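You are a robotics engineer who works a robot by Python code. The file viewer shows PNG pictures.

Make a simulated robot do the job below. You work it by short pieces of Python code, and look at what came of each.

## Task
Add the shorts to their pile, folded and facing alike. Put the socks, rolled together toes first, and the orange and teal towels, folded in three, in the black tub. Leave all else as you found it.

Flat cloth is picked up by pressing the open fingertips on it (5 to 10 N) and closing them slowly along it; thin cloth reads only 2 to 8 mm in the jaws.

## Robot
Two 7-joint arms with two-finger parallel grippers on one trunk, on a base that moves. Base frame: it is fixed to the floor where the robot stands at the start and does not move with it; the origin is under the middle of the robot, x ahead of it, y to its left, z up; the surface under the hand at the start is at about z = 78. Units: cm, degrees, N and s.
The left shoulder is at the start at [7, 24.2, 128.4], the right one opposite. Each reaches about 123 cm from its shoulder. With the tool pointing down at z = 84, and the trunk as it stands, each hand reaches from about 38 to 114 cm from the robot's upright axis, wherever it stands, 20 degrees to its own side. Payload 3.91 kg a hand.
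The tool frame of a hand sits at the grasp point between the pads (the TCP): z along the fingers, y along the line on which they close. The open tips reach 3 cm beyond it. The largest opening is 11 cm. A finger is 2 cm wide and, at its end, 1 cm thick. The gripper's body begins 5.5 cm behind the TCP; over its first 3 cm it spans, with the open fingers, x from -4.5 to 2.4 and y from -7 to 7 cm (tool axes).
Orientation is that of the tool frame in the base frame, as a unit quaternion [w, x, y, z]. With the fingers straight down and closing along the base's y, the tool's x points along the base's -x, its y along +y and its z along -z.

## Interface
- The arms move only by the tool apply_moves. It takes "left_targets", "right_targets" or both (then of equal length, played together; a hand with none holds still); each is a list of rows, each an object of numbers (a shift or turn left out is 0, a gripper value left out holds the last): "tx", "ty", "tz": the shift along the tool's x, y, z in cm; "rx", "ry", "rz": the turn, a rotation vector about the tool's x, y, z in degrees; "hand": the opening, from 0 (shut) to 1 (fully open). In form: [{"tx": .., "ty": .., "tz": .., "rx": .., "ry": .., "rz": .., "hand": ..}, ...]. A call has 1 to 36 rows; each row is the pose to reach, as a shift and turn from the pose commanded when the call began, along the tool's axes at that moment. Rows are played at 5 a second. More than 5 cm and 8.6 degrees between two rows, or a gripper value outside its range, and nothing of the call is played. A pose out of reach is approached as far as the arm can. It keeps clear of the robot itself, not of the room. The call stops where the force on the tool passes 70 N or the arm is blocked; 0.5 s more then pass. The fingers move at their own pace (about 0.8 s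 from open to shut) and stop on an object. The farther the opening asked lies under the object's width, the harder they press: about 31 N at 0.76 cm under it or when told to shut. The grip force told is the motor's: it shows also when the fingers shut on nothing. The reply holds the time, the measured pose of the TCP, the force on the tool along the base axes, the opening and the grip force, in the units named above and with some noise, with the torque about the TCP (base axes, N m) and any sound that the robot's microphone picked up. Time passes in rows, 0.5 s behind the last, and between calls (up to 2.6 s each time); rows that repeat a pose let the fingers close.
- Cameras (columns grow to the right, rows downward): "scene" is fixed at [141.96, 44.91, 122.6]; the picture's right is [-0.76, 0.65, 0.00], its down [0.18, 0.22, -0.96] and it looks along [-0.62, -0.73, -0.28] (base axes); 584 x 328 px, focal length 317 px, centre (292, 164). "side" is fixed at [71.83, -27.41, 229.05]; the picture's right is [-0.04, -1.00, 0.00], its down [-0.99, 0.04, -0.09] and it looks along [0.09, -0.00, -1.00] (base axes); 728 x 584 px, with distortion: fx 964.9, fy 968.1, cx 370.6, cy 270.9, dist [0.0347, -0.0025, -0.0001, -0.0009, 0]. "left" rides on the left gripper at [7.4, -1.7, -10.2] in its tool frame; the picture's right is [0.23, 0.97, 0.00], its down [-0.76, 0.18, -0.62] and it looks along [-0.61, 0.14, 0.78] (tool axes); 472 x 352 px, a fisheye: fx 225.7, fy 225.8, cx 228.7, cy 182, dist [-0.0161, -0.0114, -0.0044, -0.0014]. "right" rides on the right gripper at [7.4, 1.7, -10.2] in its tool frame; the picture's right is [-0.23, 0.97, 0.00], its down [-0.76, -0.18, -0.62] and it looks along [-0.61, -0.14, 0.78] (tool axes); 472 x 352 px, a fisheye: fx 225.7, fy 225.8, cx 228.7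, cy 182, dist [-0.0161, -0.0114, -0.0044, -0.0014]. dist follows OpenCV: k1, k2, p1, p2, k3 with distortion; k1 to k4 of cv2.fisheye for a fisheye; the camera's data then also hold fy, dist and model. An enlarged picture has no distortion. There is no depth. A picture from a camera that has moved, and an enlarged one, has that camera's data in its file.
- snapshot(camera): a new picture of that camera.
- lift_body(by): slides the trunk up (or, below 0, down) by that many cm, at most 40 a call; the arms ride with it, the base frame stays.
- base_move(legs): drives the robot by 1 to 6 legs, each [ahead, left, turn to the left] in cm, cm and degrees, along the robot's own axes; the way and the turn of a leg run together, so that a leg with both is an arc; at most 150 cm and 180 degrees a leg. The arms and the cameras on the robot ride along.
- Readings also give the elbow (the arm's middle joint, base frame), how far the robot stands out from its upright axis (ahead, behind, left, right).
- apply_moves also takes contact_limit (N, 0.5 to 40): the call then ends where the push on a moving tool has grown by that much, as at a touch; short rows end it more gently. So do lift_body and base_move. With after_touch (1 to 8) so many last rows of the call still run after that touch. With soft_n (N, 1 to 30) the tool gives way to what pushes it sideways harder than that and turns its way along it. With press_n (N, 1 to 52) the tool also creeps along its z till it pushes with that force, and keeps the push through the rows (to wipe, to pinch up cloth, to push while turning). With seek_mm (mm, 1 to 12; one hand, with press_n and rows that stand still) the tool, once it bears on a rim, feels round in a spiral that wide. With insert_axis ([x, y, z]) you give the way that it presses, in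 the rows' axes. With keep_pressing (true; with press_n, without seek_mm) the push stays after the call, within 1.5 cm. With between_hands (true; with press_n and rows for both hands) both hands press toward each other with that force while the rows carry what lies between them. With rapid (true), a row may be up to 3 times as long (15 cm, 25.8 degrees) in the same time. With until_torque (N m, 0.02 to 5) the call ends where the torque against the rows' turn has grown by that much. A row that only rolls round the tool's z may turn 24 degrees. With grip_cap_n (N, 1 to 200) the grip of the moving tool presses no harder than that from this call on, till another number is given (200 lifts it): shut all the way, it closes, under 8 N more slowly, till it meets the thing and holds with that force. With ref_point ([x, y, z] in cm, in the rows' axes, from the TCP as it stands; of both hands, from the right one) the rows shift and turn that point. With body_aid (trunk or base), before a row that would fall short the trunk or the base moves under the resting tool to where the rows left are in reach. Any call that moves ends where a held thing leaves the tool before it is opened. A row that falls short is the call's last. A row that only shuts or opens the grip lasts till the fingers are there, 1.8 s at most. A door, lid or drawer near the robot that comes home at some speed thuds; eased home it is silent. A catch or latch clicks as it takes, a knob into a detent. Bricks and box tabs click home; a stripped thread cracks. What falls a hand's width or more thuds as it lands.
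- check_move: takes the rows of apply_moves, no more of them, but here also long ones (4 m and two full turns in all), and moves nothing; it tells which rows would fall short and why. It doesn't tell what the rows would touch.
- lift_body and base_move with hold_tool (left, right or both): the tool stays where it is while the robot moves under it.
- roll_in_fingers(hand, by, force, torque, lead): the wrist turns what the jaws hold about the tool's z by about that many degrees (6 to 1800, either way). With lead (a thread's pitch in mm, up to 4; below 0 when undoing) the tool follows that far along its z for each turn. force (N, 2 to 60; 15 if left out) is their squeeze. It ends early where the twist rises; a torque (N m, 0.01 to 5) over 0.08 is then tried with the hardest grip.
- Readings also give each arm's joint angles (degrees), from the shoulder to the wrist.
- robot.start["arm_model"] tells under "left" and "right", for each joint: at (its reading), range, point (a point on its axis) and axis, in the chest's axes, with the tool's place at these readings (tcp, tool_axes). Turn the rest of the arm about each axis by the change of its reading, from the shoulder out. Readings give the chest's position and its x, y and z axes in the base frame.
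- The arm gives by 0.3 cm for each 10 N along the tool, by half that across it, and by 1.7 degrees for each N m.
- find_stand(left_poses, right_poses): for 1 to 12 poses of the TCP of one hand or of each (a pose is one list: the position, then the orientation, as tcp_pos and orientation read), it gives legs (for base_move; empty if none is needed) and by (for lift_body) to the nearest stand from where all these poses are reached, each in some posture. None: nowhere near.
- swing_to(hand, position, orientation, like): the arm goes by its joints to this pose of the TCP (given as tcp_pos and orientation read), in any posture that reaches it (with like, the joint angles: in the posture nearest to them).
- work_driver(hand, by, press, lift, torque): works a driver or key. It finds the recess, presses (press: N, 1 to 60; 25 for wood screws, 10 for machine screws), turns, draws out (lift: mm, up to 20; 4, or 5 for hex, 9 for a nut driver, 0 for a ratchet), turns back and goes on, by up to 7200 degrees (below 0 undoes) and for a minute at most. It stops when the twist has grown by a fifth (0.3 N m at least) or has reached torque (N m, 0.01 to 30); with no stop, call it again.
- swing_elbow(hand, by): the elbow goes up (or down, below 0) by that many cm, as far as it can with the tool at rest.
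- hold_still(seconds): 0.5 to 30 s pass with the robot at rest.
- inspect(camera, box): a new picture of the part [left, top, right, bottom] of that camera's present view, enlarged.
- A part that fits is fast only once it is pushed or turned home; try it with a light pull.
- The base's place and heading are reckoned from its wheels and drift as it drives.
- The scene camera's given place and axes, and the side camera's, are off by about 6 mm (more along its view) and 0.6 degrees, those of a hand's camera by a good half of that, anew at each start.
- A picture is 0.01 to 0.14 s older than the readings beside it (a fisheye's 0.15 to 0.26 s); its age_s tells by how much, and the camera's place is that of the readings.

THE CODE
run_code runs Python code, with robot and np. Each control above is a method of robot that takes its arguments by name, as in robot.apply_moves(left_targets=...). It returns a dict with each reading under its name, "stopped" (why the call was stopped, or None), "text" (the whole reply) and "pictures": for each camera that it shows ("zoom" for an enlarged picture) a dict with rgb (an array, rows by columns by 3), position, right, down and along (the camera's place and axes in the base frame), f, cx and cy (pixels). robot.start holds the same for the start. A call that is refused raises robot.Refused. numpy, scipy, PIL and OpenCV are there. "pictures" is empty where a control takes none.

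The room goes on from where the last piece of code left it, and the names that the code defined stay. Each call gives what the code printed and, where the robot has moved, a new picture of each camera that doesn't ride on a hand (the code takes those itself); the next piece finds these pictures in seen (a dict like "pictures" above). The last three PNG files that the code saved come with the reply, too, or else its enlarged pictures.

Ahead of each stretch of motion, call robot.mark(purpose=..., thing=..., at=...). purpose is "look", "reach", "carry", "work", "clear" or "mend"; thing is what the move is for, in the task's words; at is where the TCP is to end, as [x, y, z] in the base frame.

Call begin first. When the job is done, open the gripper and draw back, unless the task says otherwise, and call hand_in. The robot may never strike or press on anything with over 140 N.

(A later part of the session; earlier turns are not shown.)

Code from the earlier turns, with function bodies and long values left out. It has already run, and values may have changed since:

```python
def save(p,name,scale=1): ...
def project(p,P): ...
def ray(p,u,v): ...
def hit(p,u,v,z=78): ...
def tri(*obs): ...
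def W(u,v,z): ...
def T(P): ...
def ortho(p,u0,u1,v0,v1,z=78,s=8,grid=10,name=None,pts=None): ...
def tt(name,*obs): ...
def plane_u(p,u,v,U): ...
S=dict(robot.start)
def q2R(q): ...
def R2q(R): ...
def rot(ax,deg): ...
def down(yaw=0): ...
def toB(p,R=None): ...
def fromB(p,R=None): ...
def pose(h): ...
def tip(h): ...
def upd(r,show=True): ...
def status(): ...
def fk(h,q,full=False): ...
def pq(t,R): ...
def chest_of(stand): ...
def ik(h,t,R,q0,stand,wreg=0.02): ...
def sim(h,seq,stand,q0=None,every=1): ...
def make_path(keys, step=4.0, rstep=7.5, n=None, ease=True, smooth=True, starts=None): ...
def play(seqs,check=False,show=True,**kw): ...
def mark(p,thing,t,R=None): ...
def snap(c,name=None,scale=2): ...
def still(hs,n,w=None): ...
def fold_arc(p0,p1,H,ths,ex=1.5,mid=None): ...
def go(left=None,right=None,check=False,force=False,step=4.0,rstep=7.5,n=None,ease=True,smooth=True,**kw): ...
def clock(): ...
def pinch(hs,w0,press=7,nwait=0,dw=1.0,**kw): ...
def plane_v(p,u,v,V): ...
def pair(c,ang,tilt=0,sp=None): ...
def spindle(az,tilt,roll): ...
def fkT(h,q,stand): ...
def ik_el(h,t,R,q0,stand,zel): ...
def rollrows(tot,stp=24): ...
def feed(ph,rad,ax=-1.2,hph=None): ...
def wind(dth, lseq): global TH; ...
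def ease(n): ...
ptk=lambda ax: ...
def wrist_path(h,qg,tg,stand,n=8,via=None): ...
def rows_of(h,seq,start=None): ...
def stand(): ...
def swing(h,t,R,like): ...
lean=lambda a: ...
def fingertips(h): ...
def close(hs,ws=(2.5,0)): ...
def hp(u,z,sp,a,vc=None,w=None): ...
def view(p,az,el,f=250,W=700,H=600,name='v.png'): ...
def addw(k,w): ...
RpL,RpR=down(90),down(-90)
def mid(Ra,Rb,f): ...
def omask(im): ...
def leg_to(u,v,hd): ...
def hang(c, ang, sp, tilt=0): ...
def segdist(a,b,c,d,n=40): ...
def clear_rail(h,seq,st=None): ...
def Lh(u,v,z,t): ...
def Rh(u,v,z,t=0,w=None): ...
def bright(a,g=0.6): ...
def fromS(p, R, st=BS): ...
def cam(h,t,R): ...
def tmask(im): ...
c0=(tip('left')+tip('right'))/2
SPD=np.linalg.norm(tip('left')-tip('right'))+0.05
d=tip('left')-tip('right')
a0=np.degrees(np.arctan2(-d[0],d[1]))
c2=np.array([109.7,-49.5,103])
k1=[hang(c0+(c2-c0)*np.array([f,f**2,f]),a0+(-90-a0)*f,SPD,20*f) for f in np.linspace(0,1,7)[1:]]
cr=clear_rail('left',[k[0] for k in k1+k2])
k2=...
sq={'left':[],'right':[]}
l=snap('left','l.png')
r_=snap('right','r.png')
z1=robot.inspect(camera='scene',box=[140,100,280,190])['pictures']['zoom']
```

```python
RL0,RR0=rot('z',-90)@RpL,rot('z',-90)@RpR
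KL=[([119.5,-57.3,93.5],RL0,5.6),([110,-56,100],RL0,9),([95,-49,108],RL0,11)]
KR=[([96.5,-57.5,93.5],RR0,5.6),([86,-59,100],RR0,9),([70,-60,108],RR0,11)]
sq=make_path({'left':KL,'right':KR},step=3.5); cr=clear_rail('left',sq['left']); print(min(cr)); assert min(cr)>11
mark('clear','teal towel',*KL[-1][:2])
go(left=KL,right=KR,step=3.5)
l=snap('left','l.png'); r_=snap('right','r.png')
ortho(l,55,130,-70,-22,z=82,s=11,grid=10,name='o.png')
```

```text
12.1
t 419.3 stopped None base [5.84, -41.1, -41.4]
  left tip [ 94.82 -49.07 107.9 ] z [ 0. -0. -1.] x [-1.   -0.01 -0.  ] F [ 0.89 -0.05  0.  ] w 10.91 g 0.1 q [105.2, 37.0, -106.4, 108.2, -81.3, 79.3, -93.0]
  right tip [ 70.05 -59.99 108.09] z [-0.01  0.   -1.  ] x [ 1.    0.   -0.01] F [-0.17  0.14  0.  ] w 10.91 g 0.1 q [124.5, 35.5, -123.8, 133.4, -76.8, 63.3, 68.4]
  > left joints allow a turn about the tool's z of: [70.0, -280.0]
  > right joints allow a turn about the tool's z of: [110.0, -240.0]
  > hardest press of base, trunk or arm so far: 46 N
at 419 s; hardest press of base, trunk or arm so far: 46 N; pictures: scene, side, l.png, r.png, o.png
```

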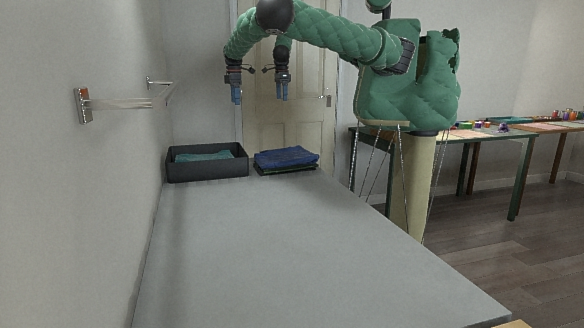

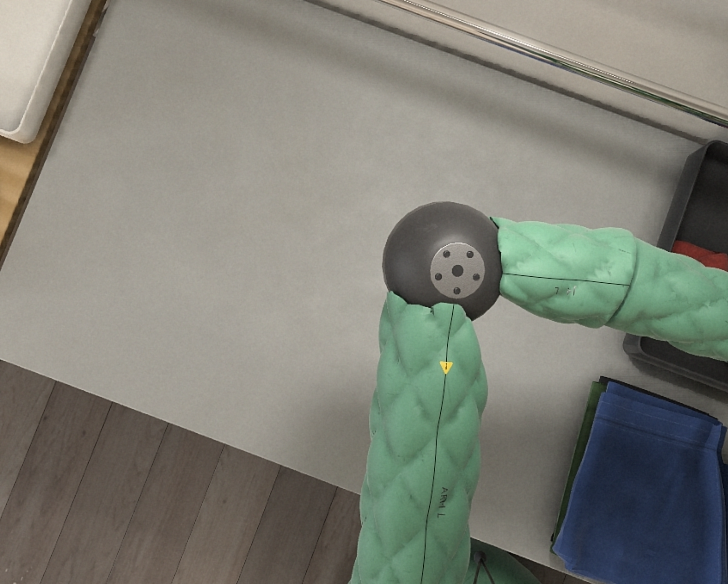

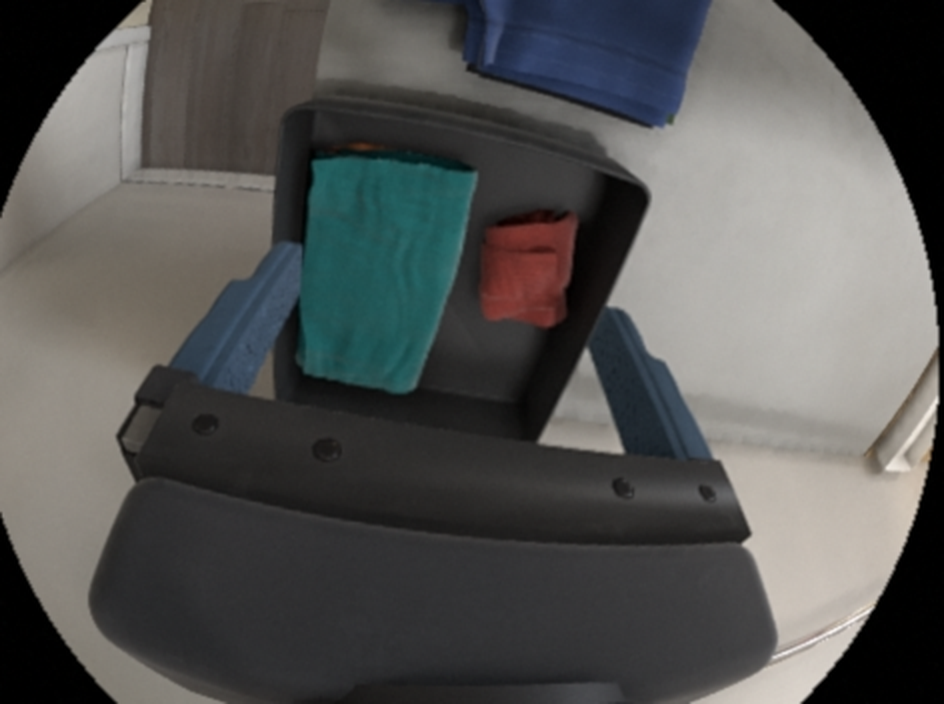

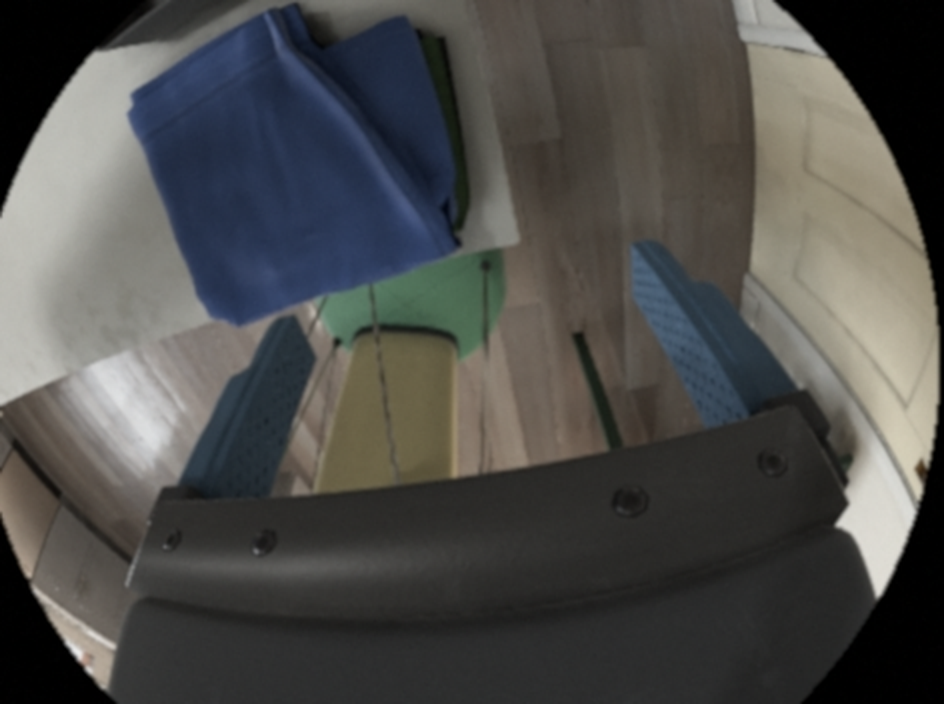

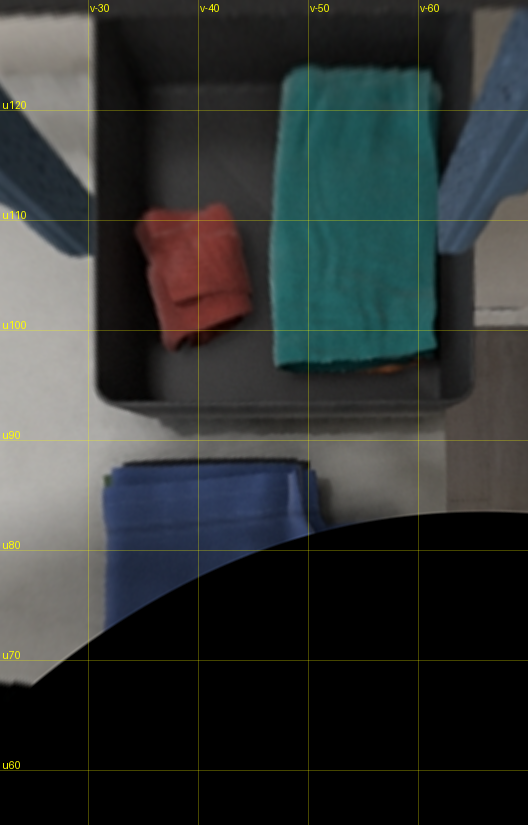

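```python
sc=snap('scene'); sd=snap('side')
a=np.asarray(robot.start['pictures']['scene']['rgb']); b=np.asarray(sc['rgb'])
save(np.vstack([a[120:200,140:340],b[120:200,140:340]]),'c1.png',5)
a=np.asarray(robot.start['pictures']['side']['rgb']); b=np.asarray(sd['rgb'])
save(np.hstack([a,b]),'c2.png',1)
o1=ortho(robot.start['pictures']['right'],52,95,-68,-24,z=80.5,s=12); o2=ortho(r_,52,95,-68,-24,z=82.5,s=12)
save(np.hstack([bright(o1,0.8),bright(o2,0.8)]),'c3.png')
```

```text
at 419 s; hardest press of base, trunk or arm so far: 46 N; pictures: c1.png, c2.png, c3.png
```

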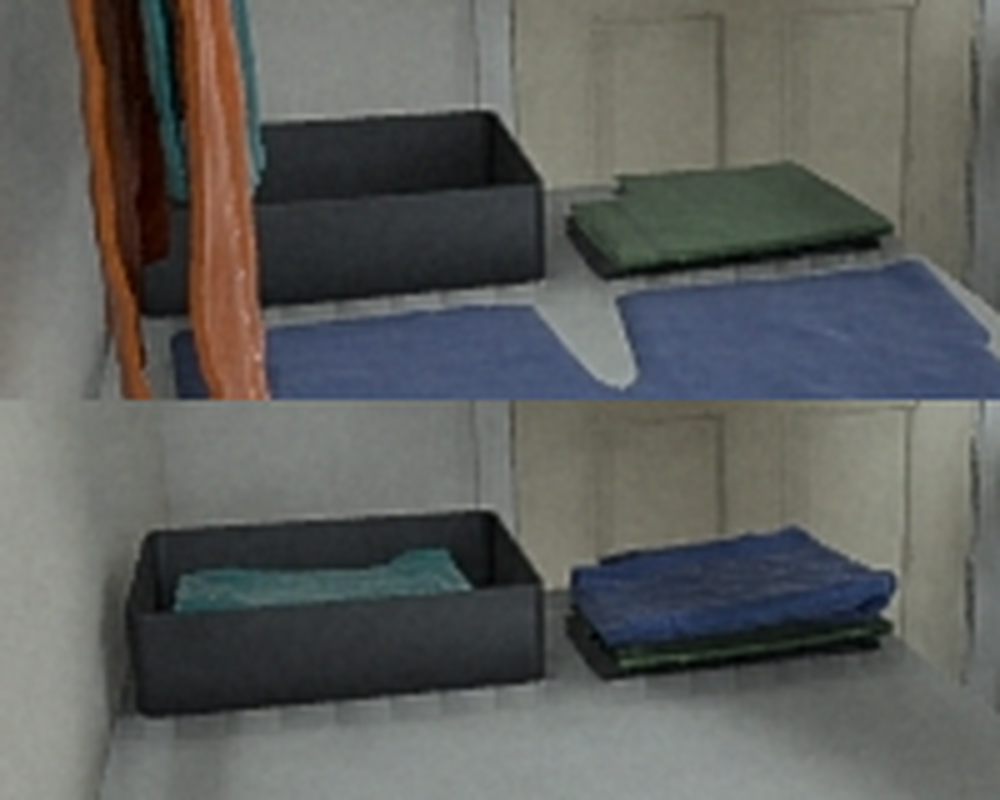

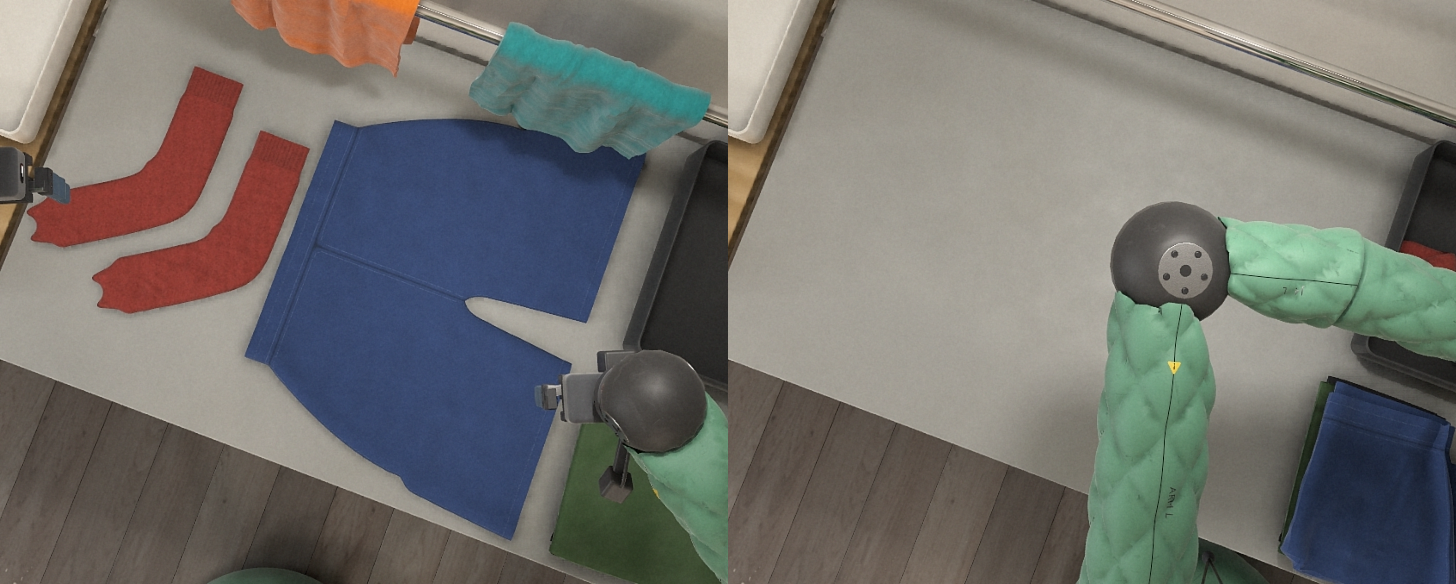

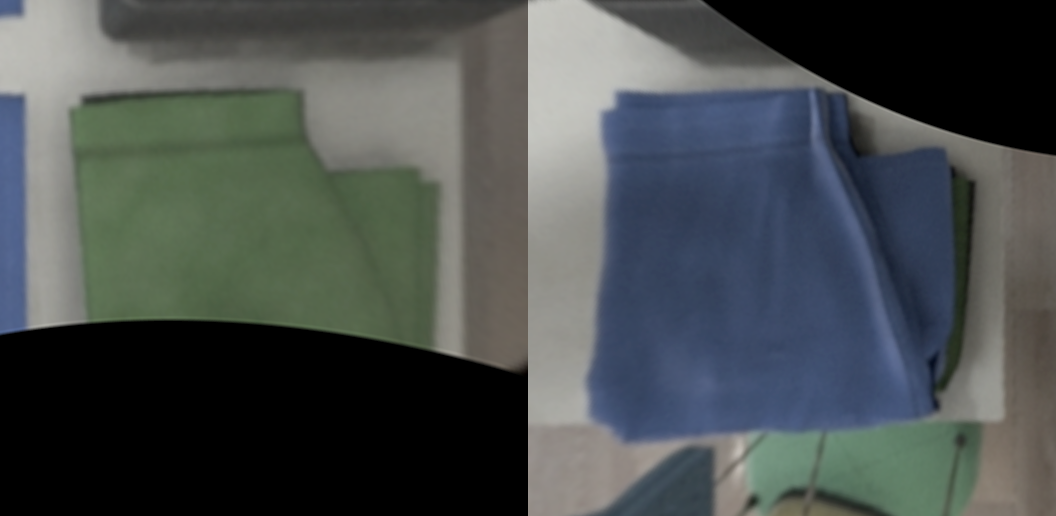

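Request:
hand_in()

```text
Handed in.
```

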